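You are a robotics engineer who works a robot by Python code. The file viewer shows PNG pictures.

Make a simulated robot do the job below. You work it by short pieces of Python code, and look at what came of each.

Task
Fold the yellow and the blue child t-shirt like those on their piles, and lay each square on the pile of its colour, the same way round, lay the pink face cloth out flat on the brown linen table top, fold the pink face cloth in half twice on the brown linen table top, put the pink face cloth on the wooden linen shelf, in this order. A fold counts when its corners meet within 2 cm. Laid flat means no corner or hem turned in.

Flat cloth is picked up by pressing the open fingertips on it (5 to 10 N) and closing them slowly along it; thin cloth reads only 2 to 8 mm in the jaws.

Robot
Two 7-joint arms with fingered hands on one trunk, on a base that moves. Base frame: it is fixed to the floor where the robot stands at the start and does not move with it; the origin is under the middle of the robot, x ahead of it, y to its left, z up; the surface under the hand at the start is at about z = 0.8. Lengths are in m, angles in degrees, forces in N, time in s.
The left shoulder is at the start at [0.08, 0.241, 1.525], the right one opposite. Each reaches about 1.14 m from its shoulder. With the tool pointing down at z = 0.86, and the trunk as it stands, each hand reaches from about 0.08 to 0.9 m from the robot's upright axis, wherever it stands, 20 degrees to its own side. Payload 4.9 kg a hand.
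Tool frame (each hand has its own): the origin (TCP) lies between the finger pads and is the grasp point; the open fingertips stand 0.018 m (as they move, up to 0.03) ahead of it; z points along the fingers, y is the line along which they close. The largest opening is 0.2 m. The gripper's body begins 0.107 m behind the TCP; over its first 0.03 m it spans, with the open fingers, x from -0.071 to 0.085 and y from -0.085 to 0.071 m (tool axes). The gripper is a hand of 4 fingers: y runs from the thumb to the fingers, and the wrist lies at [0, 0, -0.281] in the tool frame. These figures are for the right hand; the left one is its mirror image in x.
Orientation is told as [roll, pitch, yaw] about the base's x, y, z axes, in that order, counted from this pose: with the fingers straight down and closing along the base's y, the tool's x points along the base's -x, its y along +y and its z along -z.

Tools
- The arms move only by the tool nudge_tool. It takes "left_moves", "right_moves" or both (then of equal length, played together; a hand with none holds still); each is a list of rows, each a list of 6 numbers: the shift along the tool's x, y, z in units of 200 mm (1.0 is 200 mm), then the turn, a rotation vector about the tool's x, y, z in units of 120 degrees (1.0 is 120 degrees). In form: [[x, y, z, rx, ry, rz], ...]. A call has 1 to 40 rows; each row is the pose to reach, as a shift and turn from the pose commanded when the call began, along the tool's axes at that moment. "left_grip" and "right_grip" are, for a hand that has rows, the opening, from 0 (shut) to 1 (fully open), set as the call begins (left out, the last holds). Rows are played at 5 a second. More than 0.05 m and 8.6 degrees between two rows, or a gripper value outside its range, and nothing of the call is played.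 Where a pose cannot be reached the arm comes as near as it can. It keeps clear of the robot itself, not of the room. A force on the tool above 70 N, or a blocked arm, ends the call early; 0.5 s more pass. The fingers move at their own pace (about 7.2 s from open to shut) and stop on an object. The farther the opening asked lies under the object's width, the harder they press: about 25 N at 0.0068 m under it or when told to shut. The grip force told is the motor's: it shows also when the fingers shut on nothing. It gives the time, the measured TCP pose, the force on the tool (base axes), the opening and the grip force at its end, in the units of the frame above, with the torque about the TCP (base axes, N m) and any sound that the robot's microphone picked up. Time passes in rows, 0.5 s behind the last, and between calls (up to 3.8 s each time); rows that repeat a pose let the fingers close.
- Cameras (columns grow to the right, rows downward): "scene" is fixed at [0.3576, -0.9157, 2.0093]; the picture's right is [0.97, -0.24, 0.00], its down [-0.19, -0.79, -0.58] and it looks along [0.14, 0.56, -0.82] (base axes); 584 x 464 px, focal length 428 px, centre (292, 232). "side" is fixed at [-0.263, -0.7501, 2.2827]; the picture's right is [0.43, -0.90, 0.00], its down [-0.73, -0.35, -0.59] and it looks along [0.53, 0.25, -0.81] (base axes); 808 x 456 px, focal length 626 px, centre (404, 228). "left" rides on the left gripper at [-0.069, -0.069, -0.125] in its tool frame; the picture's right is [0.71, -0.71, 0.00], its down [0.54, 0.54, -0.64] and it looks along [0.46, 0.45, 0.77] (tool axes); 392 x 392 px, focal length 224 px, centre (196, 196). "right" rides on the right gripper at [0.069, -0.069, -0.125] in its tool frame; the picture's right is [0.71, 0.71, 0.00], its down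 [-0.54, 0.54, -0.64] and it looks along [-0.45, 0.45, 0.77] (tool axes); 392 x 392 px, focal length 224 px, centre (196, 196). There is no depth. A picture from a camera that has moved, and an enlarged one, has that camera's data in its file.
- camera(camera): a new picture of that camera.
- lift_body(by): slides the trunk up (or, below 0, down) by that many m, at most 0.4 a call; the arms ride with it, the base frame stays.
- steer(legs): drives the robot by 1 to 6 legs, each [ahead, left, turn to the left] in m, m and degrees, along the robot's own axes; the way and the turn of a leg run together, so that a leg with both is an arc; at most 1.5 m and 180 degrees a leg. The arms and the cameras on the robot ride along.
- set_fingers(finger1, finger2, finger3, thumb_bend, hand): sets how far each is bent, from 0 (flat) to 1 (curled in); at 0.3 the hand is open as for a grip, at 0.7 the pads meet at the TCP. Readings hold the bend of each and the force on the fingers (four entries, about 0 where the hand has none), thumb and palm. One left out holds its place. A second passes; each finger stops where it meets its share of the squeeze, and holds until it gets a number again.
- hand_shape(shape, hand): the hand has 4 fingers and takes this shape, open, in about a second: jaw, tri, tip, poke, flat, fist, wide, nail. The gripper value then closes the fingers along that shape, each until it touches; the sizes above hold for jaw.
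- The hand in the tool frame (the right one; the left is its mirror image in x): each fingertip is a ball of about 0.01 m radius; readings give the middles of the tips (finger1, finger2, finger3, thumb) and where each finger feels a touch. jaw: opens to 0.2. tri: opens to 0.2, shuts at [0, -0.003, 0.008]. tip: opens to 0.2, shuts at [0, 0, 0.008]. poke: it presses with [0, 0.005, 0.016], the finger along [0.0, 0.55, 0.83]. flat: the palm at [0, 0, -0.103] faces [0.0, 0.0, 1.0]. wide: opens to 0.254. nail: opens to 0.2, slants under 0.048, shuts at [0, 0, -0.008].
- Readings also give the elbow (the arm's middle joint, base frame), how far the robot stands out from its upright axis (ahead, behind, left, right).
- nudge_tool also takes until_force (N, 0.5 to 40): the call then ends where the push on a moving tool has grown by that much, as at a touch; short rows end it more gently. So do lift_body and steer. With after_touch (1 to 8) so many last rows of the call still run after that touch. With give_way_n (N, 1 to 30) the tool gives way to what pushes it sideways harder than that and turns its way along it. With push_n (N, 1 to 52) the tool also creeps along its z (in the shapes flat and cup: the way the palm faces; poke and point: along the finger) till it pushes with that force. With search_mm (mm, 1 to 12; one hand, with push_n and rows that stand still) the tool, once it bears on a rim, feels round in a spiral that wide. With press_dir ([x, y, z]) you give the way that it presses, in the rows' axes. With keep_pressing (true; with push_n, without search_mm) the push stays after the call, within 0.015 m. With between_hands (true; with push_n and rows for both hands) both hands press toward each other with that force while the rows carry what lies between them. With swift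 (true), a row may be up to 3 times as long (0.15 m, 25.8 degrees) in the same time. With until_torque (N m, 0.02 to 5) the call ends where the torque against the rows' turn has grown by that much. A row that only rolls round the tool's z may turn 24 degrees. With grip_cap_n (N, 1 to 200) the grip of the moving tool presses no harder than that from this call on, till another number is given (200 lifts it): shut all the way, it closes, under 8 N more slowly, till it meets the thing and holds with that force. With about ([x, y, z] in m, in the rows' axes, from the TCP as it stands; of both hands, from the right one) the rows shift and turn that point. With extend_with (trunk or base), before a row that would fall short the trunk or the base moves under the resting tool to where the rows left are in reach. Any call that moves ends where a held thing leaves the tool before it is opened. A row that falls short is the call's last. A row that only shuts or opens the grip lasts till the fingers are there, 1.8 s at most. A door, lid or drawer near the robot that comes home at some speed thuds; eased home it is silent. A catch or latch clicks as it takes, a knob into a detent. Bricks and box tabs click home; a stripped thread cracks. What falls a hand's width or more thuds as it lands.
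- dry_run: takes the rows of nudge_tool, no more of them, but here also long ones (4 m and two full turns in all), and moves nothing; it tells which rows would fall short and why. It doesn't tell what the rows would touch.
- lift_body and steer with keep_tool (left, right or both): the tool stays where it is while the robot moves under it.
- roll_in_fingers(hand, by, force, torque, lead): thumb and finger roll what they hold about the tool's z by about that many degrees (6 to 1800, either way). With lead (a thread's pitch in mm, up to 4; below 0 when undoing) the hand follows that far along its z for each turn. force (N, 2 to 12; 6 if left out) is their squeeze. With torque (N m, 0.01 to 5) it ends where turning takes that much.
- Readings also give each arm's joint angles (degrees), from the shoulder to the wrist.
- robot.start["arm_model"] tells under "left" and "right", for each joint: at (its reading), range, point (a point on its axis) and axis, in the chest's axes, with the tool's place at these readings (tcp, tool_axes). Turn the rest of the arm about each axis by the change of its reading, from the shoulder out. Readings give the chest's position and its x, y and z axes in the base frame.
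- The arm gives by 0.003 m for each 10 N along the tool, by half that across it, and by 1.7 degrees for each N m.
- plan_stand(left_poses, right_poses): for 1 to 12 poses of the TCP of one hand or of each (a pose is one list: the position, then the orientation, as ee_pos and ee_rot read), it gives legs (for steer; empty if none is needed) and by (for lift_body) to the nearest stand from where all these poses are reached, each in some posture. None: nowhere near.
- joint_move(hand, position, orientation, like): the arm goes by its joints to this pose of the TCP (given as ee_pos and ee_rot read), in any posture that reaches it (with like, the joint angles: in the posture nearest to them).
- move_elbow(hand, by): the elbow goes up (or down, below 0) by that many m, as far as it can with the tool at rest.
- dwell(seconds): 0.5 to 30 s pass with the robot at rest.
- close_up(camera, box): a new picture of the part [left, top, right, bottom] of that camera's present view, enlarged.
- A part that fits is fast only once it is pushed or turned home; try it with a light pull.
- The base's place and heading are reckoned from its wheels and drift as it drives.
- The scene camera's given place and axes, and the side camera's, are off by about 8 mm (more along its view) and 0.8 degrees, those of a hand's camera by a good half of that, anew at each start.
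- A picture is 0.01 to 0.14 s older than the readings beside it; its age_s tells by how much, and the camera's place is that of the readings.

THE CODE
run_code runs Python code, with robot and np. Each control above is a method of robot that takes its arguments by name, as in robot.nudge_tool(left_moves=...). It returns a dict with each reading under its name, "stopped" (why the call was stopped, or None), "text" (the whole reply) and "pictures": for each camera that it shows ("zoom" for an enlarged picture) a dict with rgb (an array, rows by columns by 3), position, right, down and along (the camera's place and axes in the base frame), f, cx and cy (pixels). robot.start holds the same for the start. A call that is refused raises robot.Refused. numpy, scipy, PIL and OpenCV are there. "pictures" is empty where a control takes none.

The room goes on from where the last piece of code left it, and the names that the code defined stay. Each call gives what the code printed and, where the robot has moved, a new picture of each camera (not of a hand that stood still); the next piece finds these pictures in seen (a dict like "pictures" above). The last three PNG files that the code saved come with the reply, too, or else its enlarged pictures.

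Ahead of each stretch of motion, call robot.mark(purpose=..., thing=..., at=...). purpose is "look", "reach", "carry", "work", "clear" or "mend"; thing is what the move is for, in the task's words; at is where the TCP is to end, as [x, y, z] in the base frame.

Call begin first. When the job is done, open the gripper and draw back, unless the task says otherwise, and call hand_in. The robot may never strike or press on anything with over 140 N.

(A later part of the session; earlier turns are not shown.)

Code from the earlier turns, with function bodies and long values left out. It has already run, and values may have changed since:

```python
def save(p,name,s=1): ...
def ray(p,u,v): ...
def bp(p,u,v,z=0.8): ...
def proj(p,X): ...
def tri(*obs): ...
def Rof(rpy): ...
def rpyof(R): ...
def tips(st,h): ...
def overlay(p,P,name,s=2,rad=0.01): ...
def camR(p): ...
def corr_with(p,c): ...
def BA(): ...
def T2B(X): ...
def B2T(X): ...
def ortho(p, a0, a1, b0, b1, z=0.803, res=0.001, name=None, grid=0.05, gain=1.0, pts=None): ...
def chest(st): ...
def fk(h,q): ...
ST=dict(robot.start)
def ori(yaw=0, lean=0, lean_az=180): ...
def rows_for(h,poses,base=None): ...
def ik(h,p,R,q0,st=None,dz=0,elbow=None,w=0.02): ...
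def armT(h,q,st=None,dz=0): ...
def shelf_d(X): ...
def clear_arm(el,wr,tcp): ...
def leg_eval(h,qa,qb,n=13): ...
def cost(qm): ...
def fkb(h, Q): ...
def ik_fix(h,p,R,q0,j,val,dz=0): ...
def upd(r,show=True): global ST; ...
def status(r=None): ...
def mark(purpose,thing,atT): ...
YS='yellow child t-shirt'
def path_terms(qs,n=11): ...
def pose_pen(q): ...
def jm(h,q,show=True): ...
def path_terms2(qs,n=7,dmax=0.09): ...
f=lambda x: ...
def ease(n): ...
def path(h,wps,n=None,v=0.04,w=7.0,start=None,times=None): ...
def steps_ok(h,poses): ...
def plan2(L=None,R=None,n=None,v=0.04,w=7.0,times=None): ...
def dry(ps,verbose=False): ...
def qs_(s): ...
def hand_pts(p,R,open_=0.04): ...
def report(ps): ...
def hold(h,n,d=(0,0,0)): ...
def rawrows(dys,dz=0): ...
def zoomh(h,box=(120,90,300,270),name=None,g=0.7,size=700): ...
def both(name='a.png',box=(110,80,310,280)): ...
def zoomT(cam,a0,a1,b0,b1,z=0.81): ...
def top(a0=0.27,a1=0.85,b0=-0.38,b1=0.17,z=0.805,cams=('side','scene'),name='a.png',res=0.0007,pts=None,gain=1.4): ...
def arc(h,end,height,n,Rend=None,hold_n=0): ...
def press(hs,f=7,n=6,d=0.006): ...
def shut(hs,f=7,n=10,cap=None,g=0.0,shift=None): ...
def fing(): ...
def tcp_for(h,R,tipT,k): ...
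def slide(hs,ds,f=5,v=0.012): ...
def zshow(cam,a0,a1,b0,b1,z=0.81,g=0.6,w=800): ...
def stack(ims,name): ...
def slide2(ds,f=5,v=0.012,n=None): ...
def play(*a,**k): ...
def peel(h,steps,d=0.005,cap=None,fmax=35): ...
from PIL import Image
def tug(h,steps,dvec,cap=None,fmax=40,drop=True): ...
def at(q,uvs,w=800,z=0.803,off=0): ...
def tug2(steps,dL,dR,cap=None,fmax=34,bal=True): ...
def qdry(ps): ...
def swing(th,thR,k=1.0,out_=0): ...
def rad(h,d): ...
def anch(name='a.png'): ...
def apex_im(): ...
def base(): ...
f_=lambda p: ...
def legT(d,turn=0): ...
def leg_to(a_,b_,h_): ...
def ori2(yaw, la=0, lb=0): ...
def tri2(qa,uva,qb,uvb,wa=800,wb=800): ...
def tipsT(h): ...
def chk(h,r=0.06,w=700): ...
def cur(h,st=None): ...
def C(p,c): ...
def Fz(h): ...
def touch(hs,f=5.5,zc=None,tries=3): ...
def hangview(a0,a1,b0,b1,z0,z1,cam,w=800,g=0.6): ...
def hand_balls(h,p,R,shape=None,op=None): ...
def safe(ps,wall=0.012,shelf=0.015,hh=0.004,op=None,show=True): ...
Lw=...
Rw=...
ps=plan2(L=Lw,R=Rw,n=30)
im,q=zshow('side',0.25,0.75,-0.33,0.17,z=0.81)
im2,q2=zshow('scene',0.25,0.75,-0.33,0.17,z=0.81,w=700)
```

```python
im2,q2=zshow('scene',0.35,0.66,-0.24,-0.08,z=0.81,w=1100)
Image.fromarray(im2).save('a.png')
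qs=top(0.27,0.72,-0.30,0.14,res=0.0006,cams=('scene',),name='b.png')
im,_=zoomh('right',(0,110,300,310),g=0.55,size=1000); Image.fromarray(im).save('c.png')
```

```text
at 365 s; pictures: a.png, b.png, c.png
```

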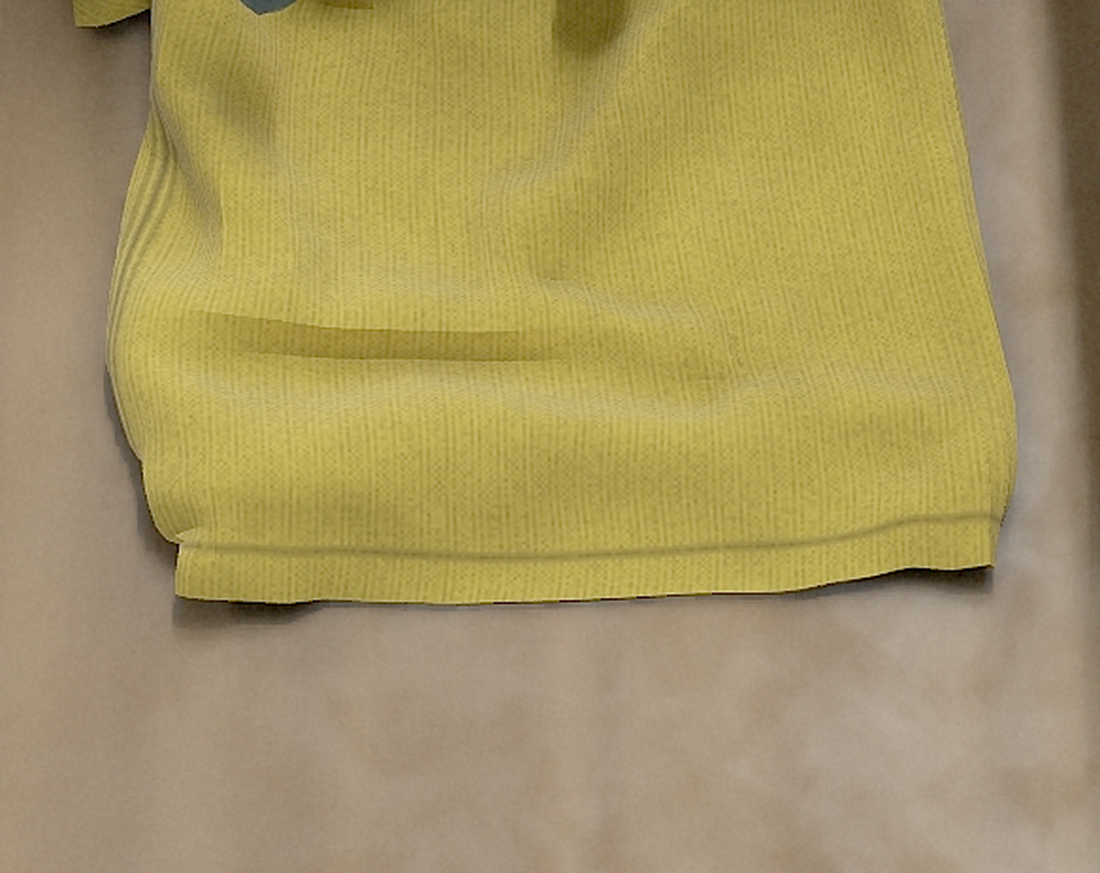

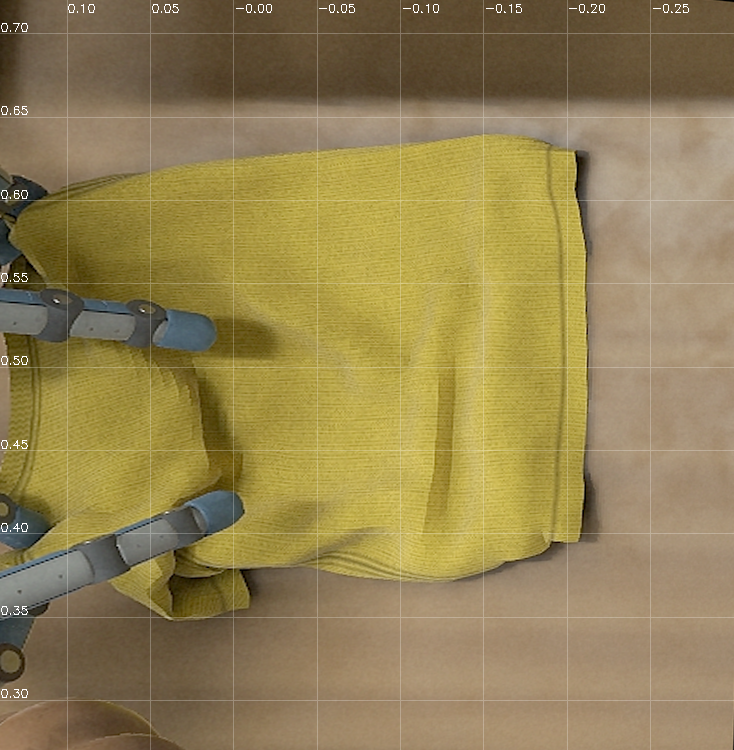

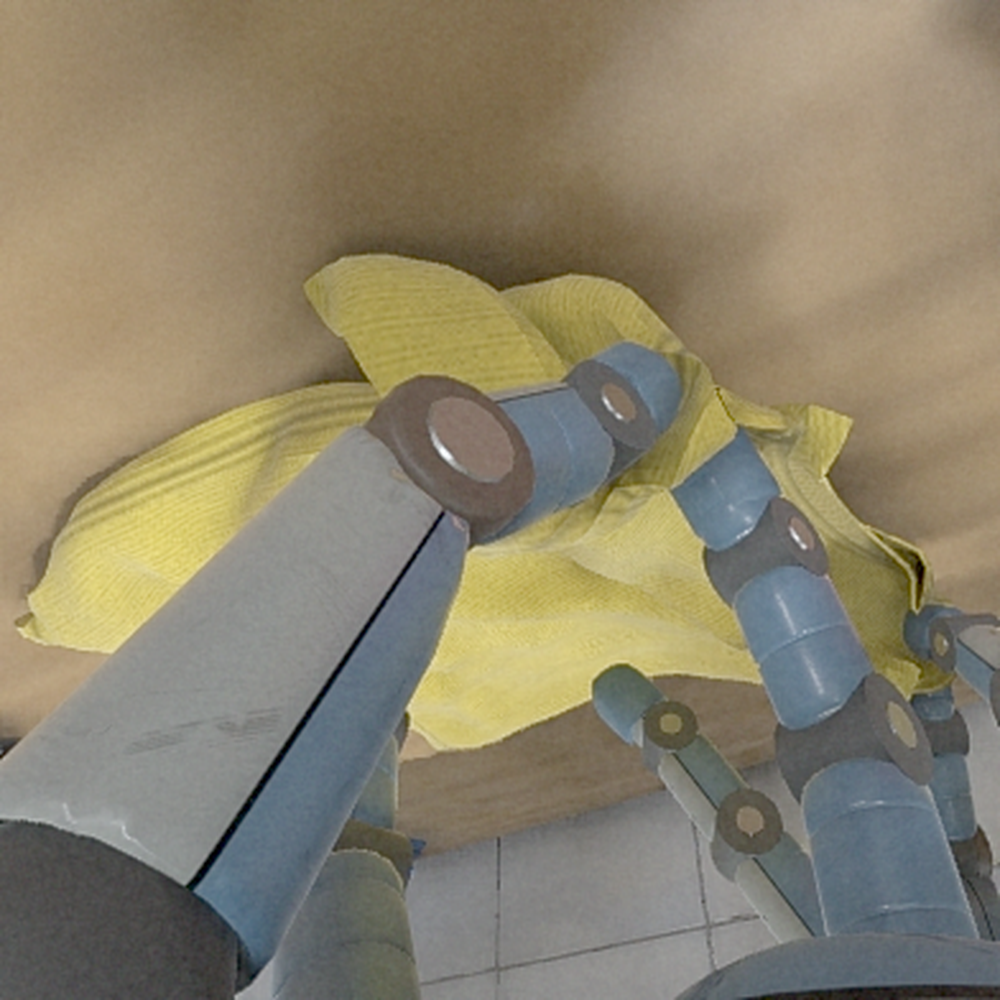

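```python
def pair(c,ang,d,yl,yr,la=0,lb=0,out=0):
    # c centre; ang = azimuth from right hand to left hand; d spacing; out = lean apart
    u=np.array([np.cos(np.radians(ang)),np.sin(np.radians(ang)),0]); c=np.array(c,float)
    return (c+u*d/2,ori2(yl,la+out*u[0],lb+out*u[1])),(c-u*d/2,ori2(yr,la-out*u[0],lb-out*u[1]))
def planP(ws,**k): return plan2(L=[w[0] for w in ws],R=[w[1] for w in ws],**k)
mark('mend',YS,(0.21,-0.18,0.93))
ws=[pair((0.43,0.0,1.08),20,0.2,85,-62,-10,0,4),pair((0.32,-0.06,1.28),55,0.2,125,-35,0,0,7),pair((0.215,-0.08,1.27),90,0.2,160,-5,6,0,8),pair((0.205,-0.08,1.05),90,0.2,160,-5,4,0,8),pair((0.215,-0.08,0.92),90,0.2,160,-5,0,0,8)]
ps=safe(planP(ws,n=36))
print(qdry(ps))
```

```text
left 36 rows; wall gap 0.191 shelf gap 0.041 zmin 0.864
right 36 rows; wall gap 0.420 shelf gap 0.268 zmin 0.867
hand-hand gap 0.048
(True, [])
at 365 s; pictures: scene, side
```

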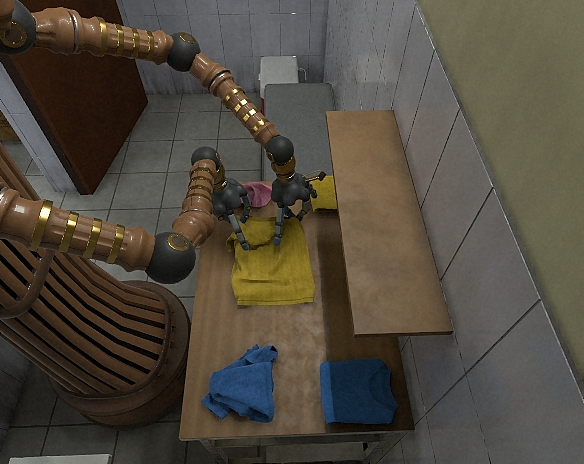

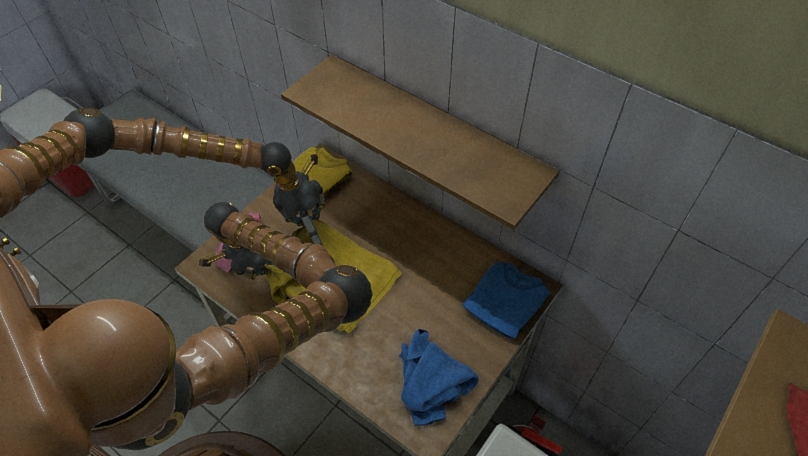

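```python
play(ps,check=False)
im,q=hangview(0.12,0.3,-0.3,0.12,0.5,0.95,'scene',w=600)
mark('mend',YS,(0.665,-0.18,0.865))
ws=[pair((0.30,-0.08,0.875),90,0.203,160,-5,0,0,8),pair((0.5,-0.08,0.865),90,0.203,160,-5,-6,0,8),pair((0.665,-0.08,0.865),90,0.203,160,-5,-13,0,8)]
play(safe(planP(ws,n=22)))
im2,q2=zshow('side',0.25,0.75,-0.33,0.17,z=0.81)
stack([im,im2],'a.png')
qs=top(0.25,0.75,-0.35,0.17,res=0.0007,name='b.png')
```

```text
t 372.9 stopped None {}
  left [0.2161 0.0163 0.921 ] z [-0.01 -0.14 -0.99] y [-0.34 -0.93  0.13] F [ 0.4 -0.1 -1.6] w 0.0 gf 6.7 q [  59   60 -126  130 -134   79  152] el [0.13 0.45 1.26]
  right [ 0.2159 -0.1821  0.9192] z [-0.01  0.14 -0.99] y [0.09 0.99 0.14] F [-0.9  1.3  0.7] w 0.0 gf 7.1 q [  58   60 -127  130   45  -77    0] el [ 0.15 -0.63  1.26]
left 22 rows; wall gap 0.066 shelf gap 0.041 zmin 0.823
right 22 rows; wall gap 0.057 shelf gap 0.041 zmin 0.830
hand-hand gap 0.062
t 377.8 stopped None {}
  left [0.6656 0.0228 0.8674] z [ 0.23 -0.14 -0.96] y [-0.34 -0.94  0.05] F [-3.  -0.1 -2.7] w 0.0 gf 6.5 q [  26   62  -98   63 -117   56  114] el [0.28 0.29 1.29]
  right [ 0.6656 -0.1804  0.8665] z [ 0.22  0.14 -0.97] y [0.07 0.98 0.16] F [-2.8  1.8 -0.5] w 0.0 gf 7.4 q [ 25  62 -98  62  65 -56 -40] el [ 0.29 -0.46  1.29]
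at 378 s; pictures: scene, right, left, side, a.png, b.png
```

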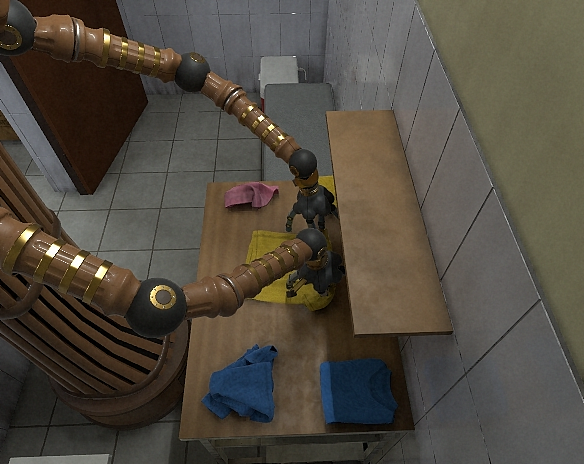

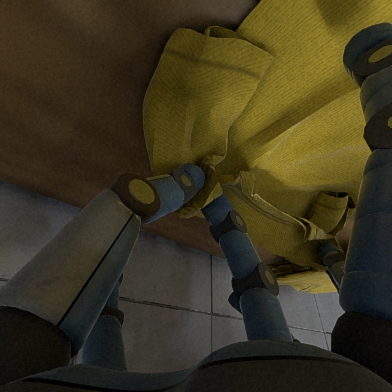

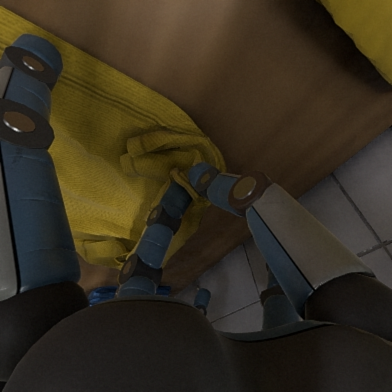

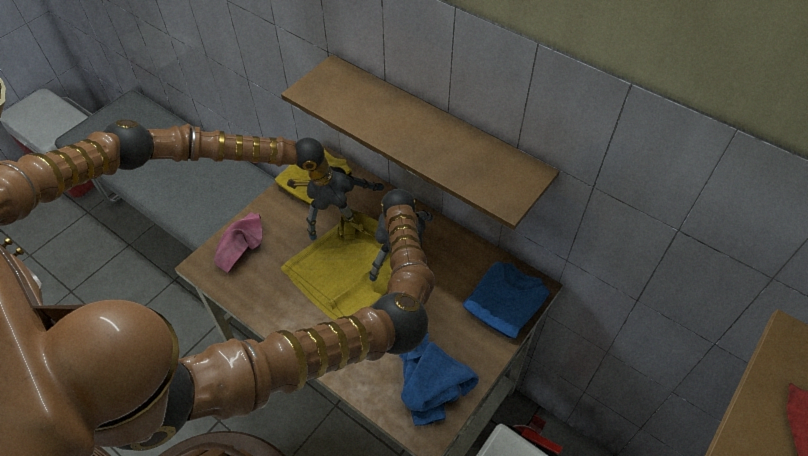

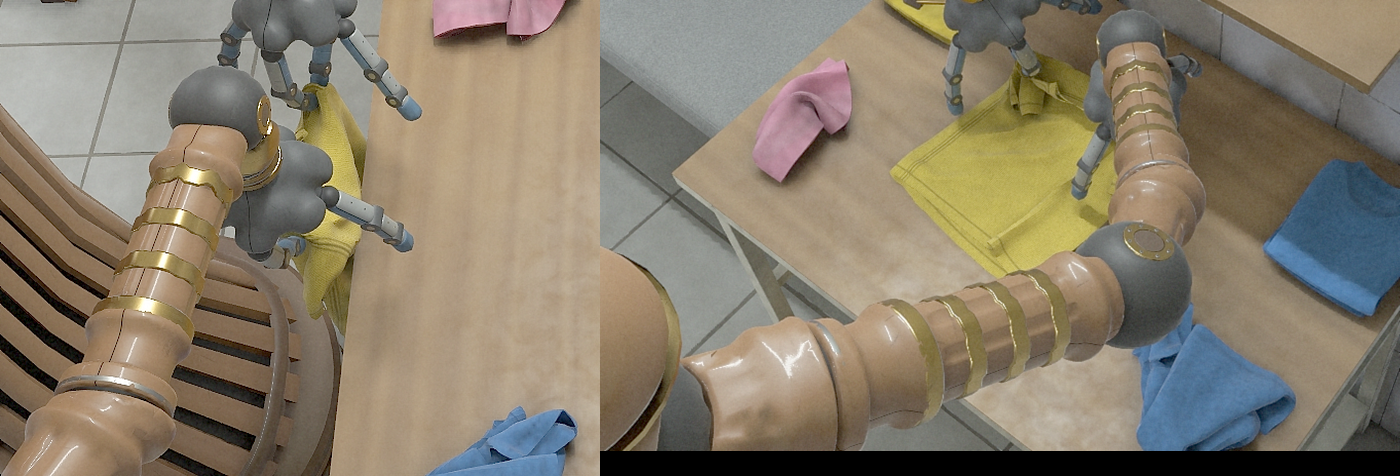

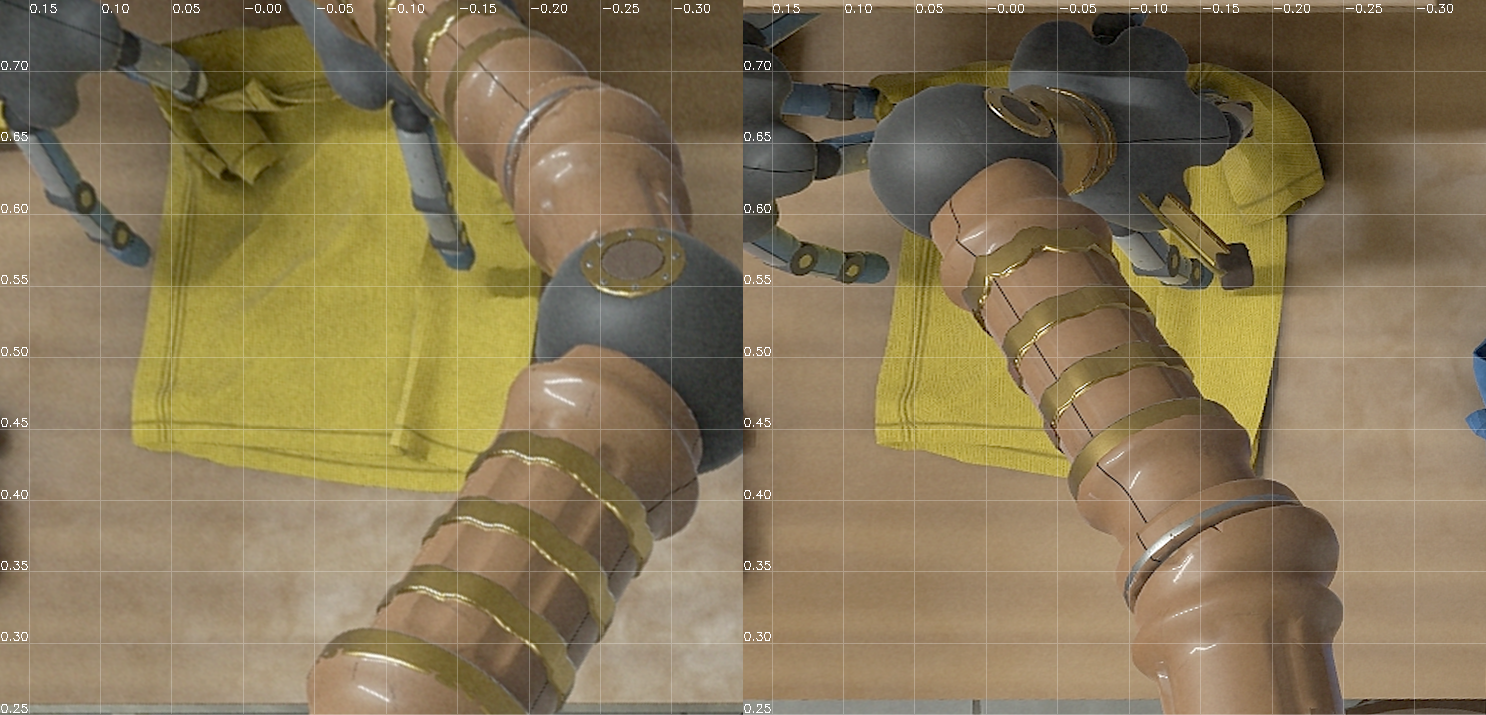

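```python
mark('clear',YS,(0.44,-0.27,0.93))
play({'left':hold('left',3),'right':hold('right',3)},lg=0.27,rg_=0.27,check=False,show=False)
ps=plan2(L=[((0.635,0.035,0.905),ori2(165,-14,8)),((0.52,0.05,0.92),ori2(175,-5,3)),((0.46,0.05,0.90),ori(180))],
         R=[((0.635,-0.195,0.905),ori2(-5,-14,-8)),((0.50,-0.27,0.93),ori2(0,-5,-3)),((0.42,-0.30,0.93),ori(0))],n=13)
play(safe(ps))
qs=top(0.33,0.78,-0.30,0.15,res=0.0006,name='b.png')
im,ql=zoomh('left',(60,60,392,330),size=760); im2,qr=zoomh('right',(0,60,332,330),g=0.55,size=760); stack([im,im2],'a.png')
```

```text
left 13 rows; wall gap 0.071 shelf gap 0.043 zmin 0.835
right 13 rows; wall gap 0.065 shelf gap 0.043 zmin 0.843
hand-hand gap 0.051
t 383.0 stopped None {}
  left [0.4598 0.0502 0.901 ] z [ 0.  0. -1.] y [-0.01 -1.   -0.  ] F [ 0.4  1.  -1.2] w 0.0529 gf 0.0 q [  42   62 -106   96 -121   79  151] el [0.23 0.38 1.28]
  right [ 0.4197 -0.2989  0.9303] z [ 0.  0. -1.] y [0. 1. 0.] F [-2.  -0.7 -0.1] w 0.0541 gf 0.1 q [  52   70 -113  107   63  -75  -27] el [ 0.2  -0.64  1.34]
at 383 s; pictures: scene, right, left, side, b.png, a.png
```

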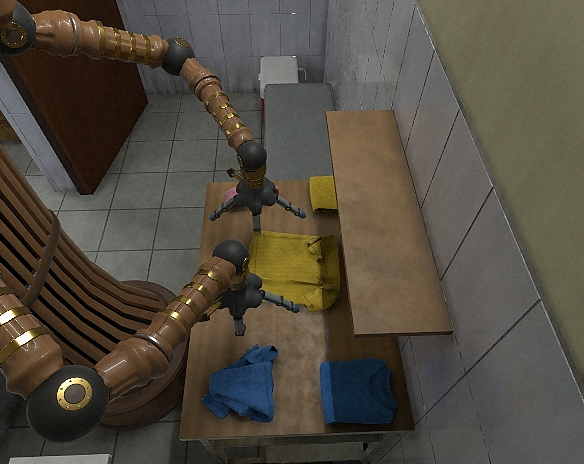

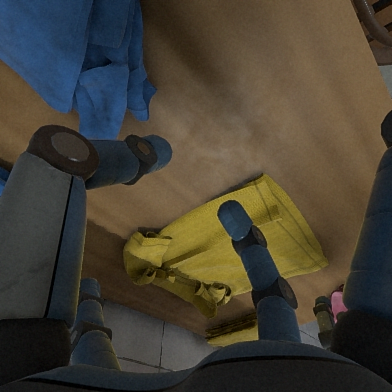

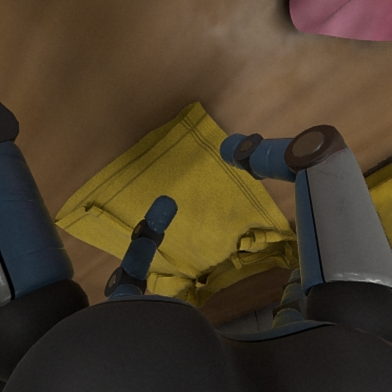

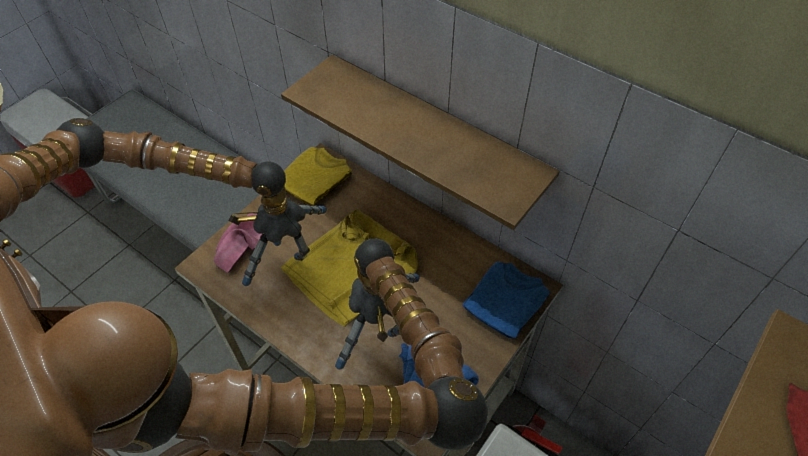

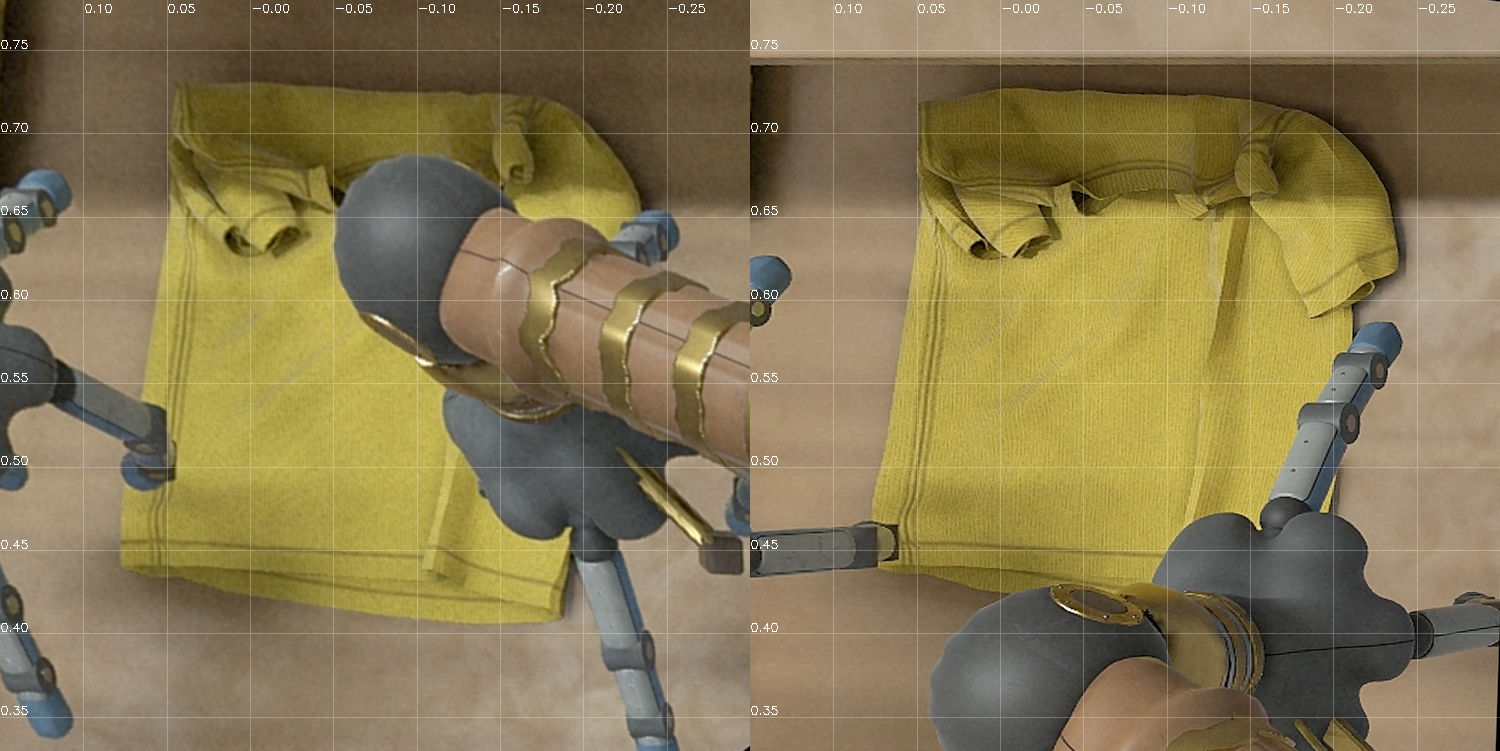

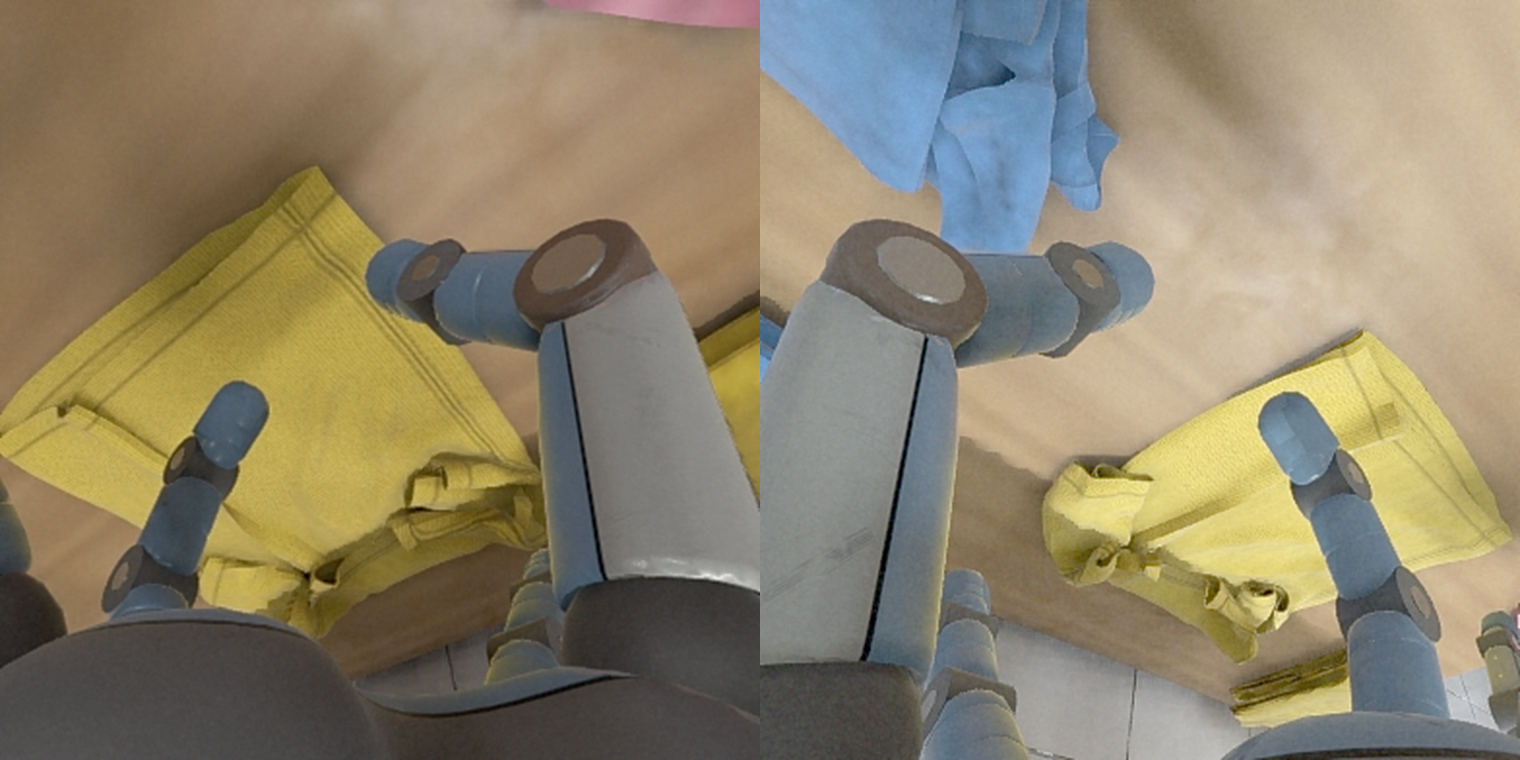

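```python
mark('mend',YS,(0.458,0.05,0.821))
play(plan2(L=[((0.458,0.008,0.84),ori(180)),((0.458,0.006,0.8228),ori(180))],n=8),show=False)
print(touch(['left'],4.5))
slide2({'left':(0,0.042,0)},f=4.5,v=0.008)
qs=top(0.38,0.66,-0.24,0.15,res=0.0005,name='b.png')
```

```text
t 386.0 stopped None {}
  left [0.4583 0.0064 0.8204] z [-0.  0. -1.] y [ 0. -1. -0.] F [-1.8  0.3  4.3] w 0.0539 gf 0.1 q [  34   56 -107   85 -124   74  151] el [0.24 0.32 1.24]
  right [ 0.4195 -0.2989  0.9302] z [ 0.  0. -1.] y [0. 1. 0.] F [-2.  -0.5 -0.2] w 0.0541 gf 0.1 q [  52   70 -113  107   63  -75  -27] el [ 0.2  -0.64  1.34]
True
t 388.1 stopped None {}
  left [0.458  0.048  0.8187] z [-0.  0. -1.] y [ 0. -1. -0.] F [-0.8 -1.3  2.1] w 0.0509 gf 1.5 q [  39   56 -109   87 -124   73  148] el [0.22 0.35 1.25]
  right [ 0.4195 -0.2986  0.9306] z [ 0.  0. -1.] y [0. 1. 0.] F [-2.  -0.6 -0.2] w 0.0541 gf 0.1 q [  52   70 -113  107   63  -75  -27] el [ 0.2  -0.64  1.34]
at 388 s; pictures: scene, left, side, b.png
```

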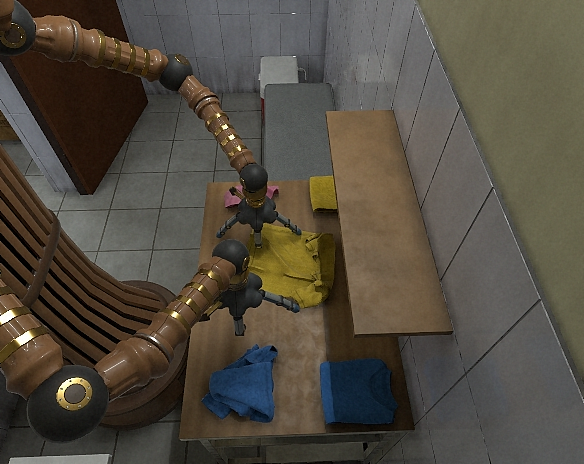

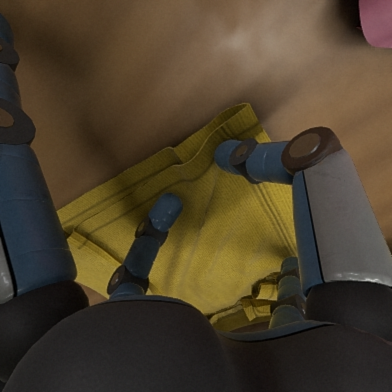

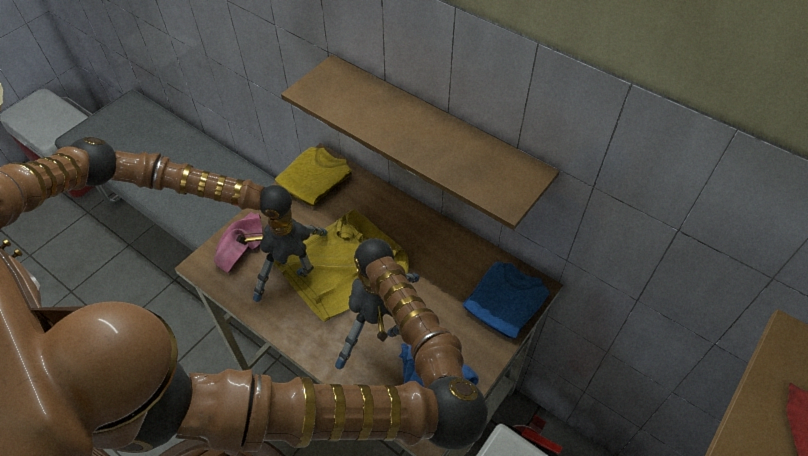

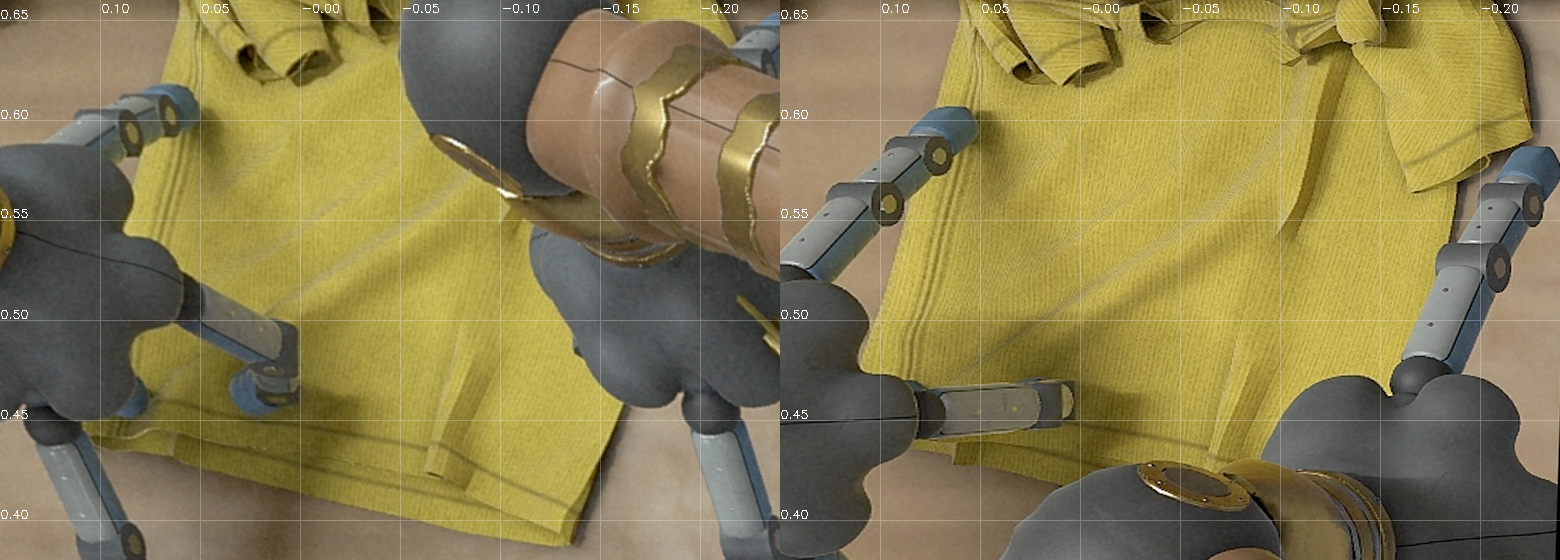

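```python
mark('reach',YS,(0.455,0.075,0.85))
play(safe(plan2(L=[((0.458,0.052,0.84),ori(178)),((0.455,0.075,0.865),ori(167))],R=[((0.415,-0.25,0.91),ori(-5)),((0.408,-0.16,0.875),ori(-13))],n=8)),lg=0.26,rg_=0.26)
def hortho(h,a0,a1,b0,b1,z=0.803,res=0.0003,grid=0.02,pts=None):
    q=zoomT(h,a0,a1,b0,b1,z); return ortho(q,a0,a1,b0,b1,z=z,res=res,grid=grid,gain=1.6,pts=pts)
stack([hortho('left',0.38,0.56,-0.04,0.16),hortho('right',0.35,0.53,-0.2,0.0)],'a.png')
```

```text
left 8 rows; wall gap 0.259 shelf gap 0.178 zmin 0.809
right 8 rows; wall gap 0.299 shelf gap 0.206 zmin 0.857
hand-hand gap 0.057
t 390.9 stopped None {}
  left [0.4551 0.0758 0.8643] z [ 0.  0. -1.] y [-0.22 -0.98 -0.  ] F [-1.   1.1 -0.4] w 0.0526 gf 0.0 q [  43   62 -110   94 -121   74  137] el [0.22 0.39 1.28]
  right [ 0.4078 -0.1613  0.874 ] z [-0.   -0.01 -1.  ] y [ 0.22  0.97 -0.01] F [-1.4 -1.3 -0.8] w 0.0512 gf 0.0 q [  37   60 -110   99   56  -78   -6] el [ 0.24 -0.53  1.27]
at 391 s; pictures: scene, right, left, side, a.png
```

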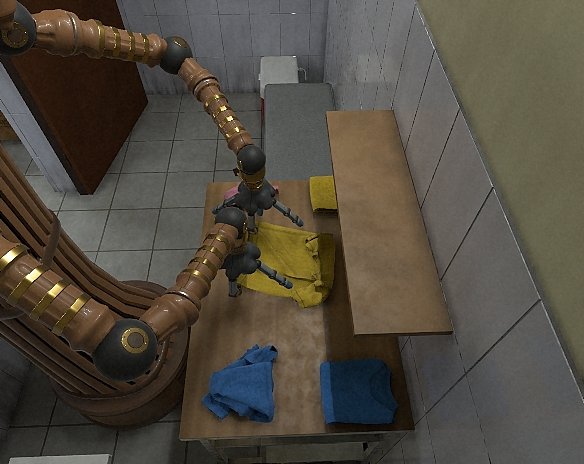

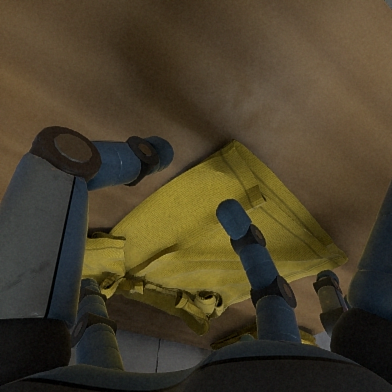

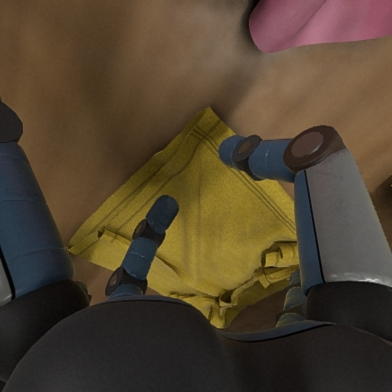

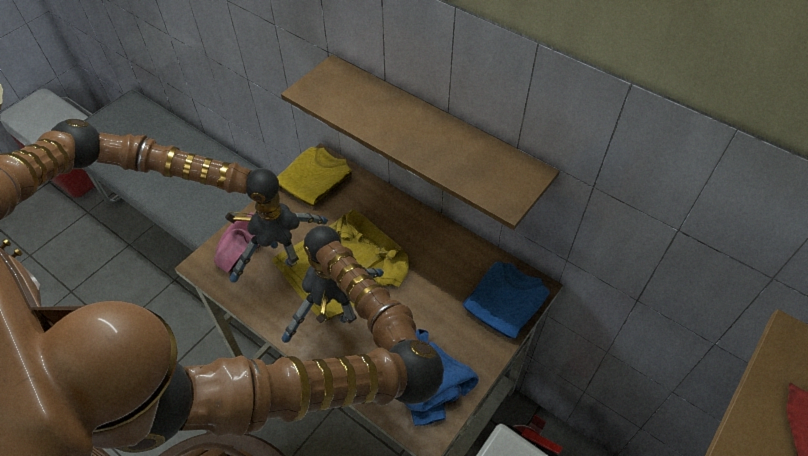

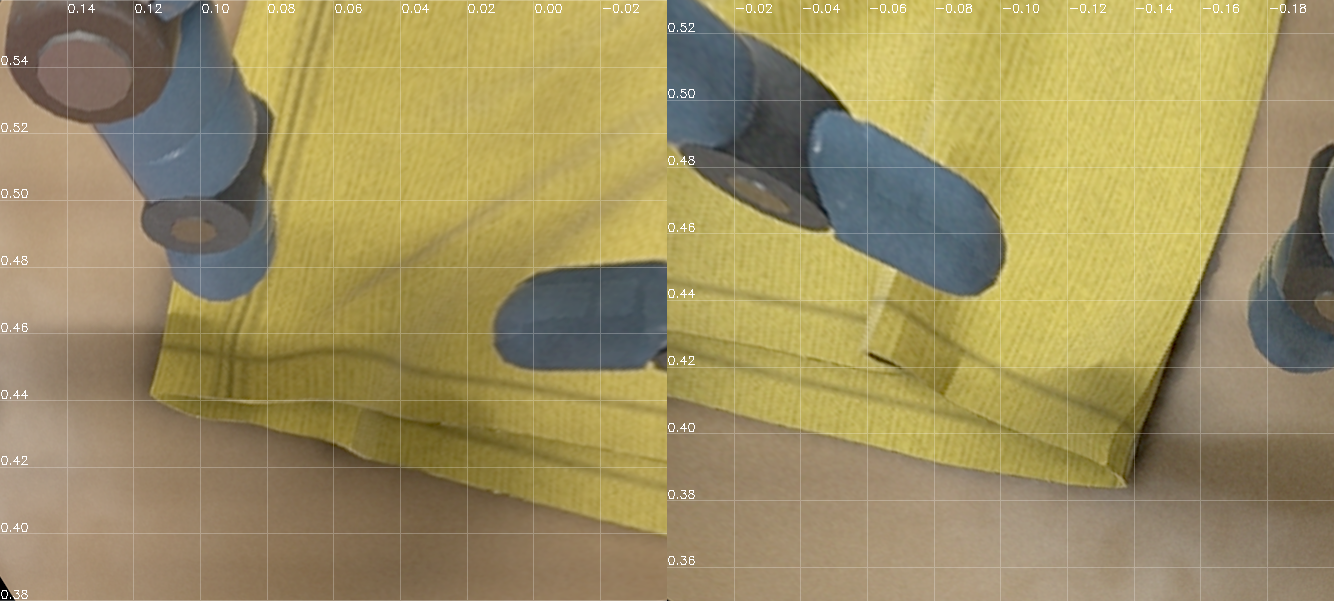

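```python
im,_=zoomh('right',(170,125,280,235),g=0.55,size=800); im2,_=zoomh('left',(150,95,250,195),size=700); stack([im,im2],'a.png')
```

```text
at 391 s; pictures: a.png
```

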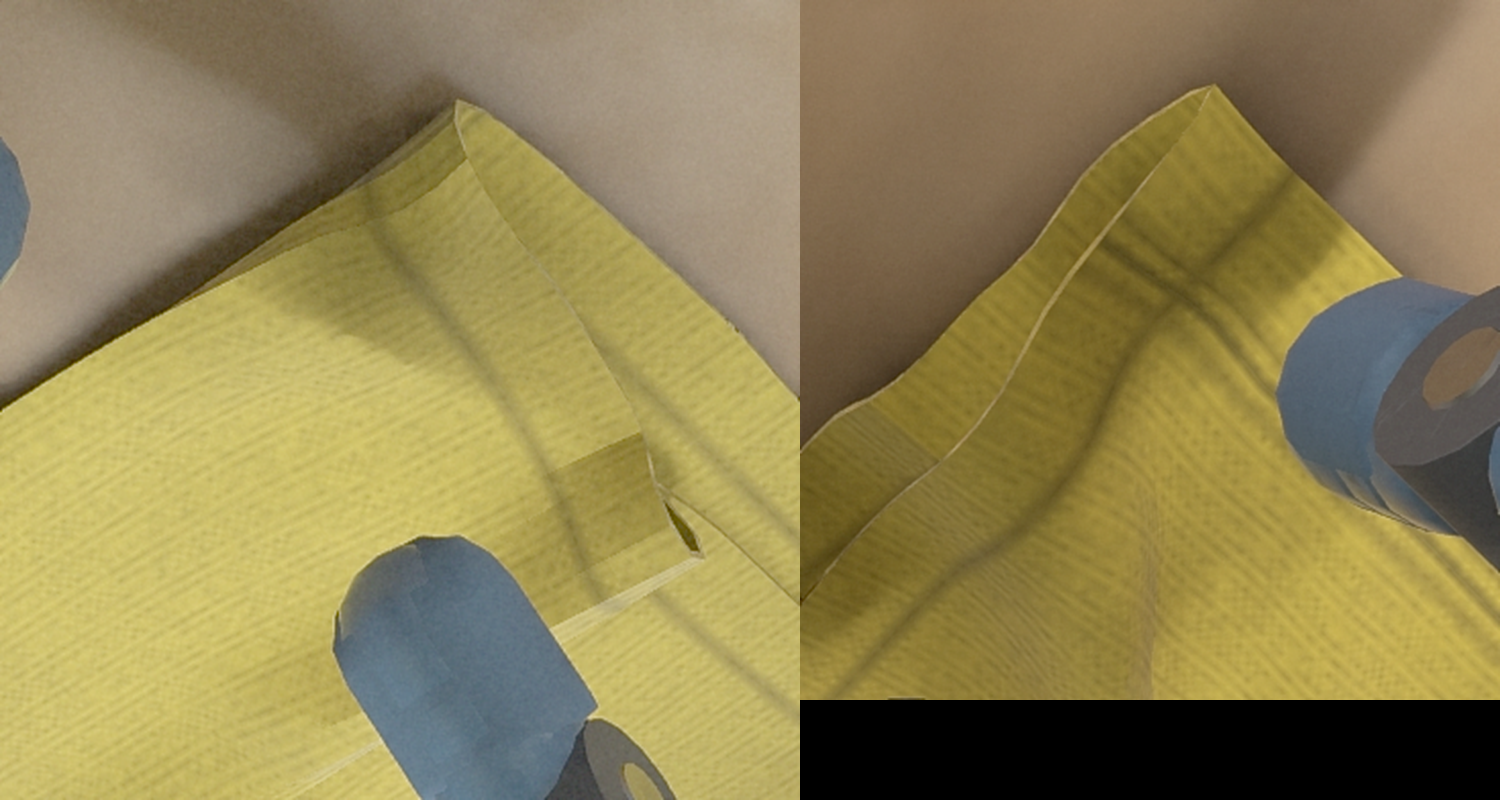

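```python
mark('mend',YS,(0.457,0.046,0.821))
ps=plan2(L=[((0.457,0.046,0.845),ori2(168,0,0)),((0.457,0.046,0.8228),ori(168))],R=[((0.412,-0.135,0.845),ori(-18)),((0.412,-0.135,0.8228),ori(-18))],n=7)
play(safe(ps,hh=-0.002),lg=0.26,rg_=0.26,show=False)
```

```text
left 7 rows; wall gap 0.263 shelf gap 0.179 zmin 0.805
right 7 rows; wall gap 0.311 shelf gap 0.222 zmin 0.805
hand-hand gap 0.004
at 393 s; pictures: scene, right, left, side
```

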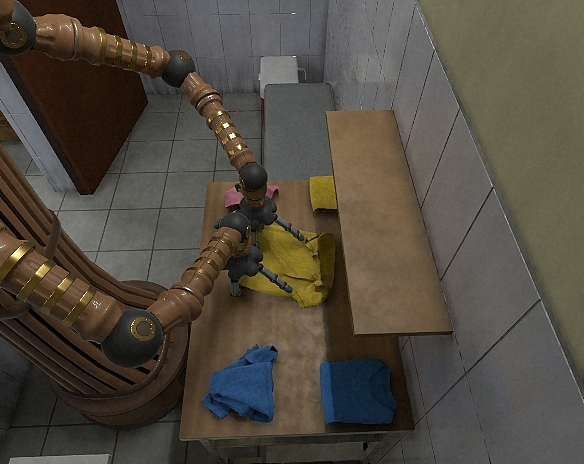

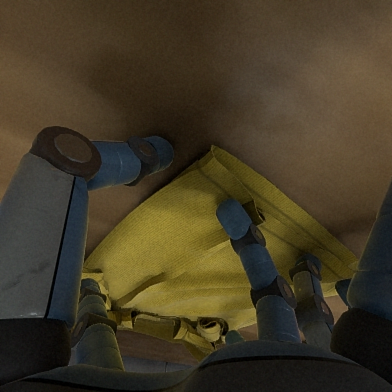

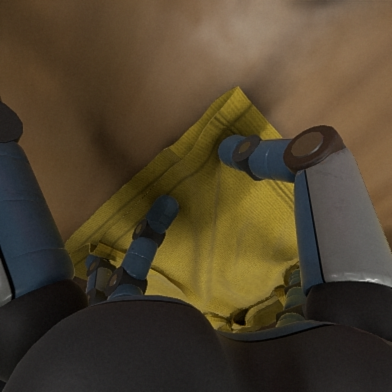

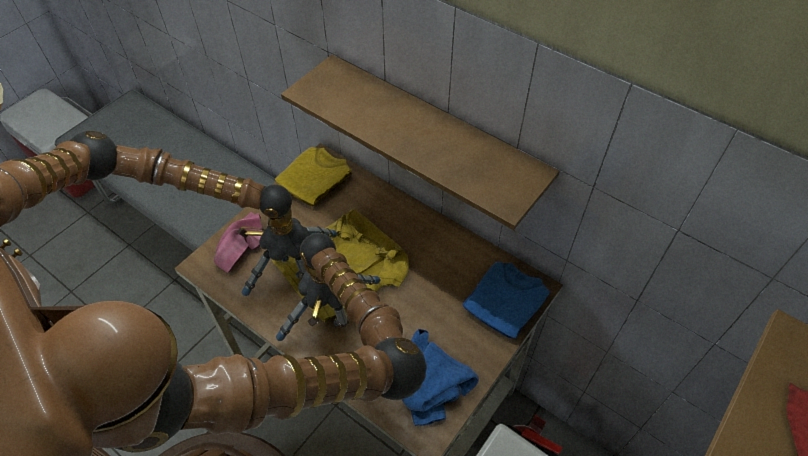

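```python
print(touch(['right'],7)); print(touch(['left'],4))
slide2({'left':(0.0095,0.044,0)},f=4,v=0.007)
stack([hortho('left',0.38,0.56,-0.04,0.18),hortho('right',0.35,0.53,-0.2,0.0)],'a.png')
```

```text
t 393.8 stopped None {'right_touch': [None, None, None, [0.0002, -0.0375, 0.0191]]}
  left [0.457  0.0463 0.8228] z [-0.  0. -1.] y [-0.21 -0.98 -0.  ] F [0.1 0.7 0.9] w 0.0526 gf 0.1 q [  39   58 -110   87 -123   72  138] el [0.23 0.35 1.26]
  right [ 0.4122 -0.1337  0.8198] z [ 0.    0.01 -1.  ] y [0.31 0.95 0.01] F [-1.3 -2.3  7.2] w 0.0526 gf 0.0 q [  33   55 -110   91   53  -74   -2] el [ 0.24 -0.5   1.24]
True
t 395.1 stopped None {}
  left [0.4569 0.0464 0.8205] z [-0.  0. -1.] y [-0.21 -0.98 -0.  ] F [-0.5  0.7  3.2] w 0.0516 gf 0.1 q [  39   58 -110   87 -123   71  137] el [0.23 0.35 1.26]
  right [ 0.4123 -0.1343  0.8201] z [ 0.    0.01 -1.  ] y [0.31 0.95 0.01] F [-1.2 -3.   6.2] w 0.0523 gf 0.0 q [  34   55 -110   91   53  -74   -3] el [ 0.24 -0.5   1.24]
True
t 397.4 stopped None {}
  left [0.4661 0.0895 0.8199] z [ 0. -0. -1.] y [-0.21 -0.98  0.  ] F [-1.7 -1.6  3. ] w 0.0515 gf 0.1 q [  43   59 -111   87 -122   70  133] el [0.22 0.38 1.26]
  right [ 0.4121 -0.1342  0.8202] z [ 0.    0.01 -1.  ] y [0.31 0.95 0.01] F [-1.2 -2.9  6.3] w 0.054 gf 0.1 q [  34   55 -110   91   53  -74   -3] el [ 0.24 -0.5   1.24]
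at 397 s; pictures: scene, left, side, a.png
```

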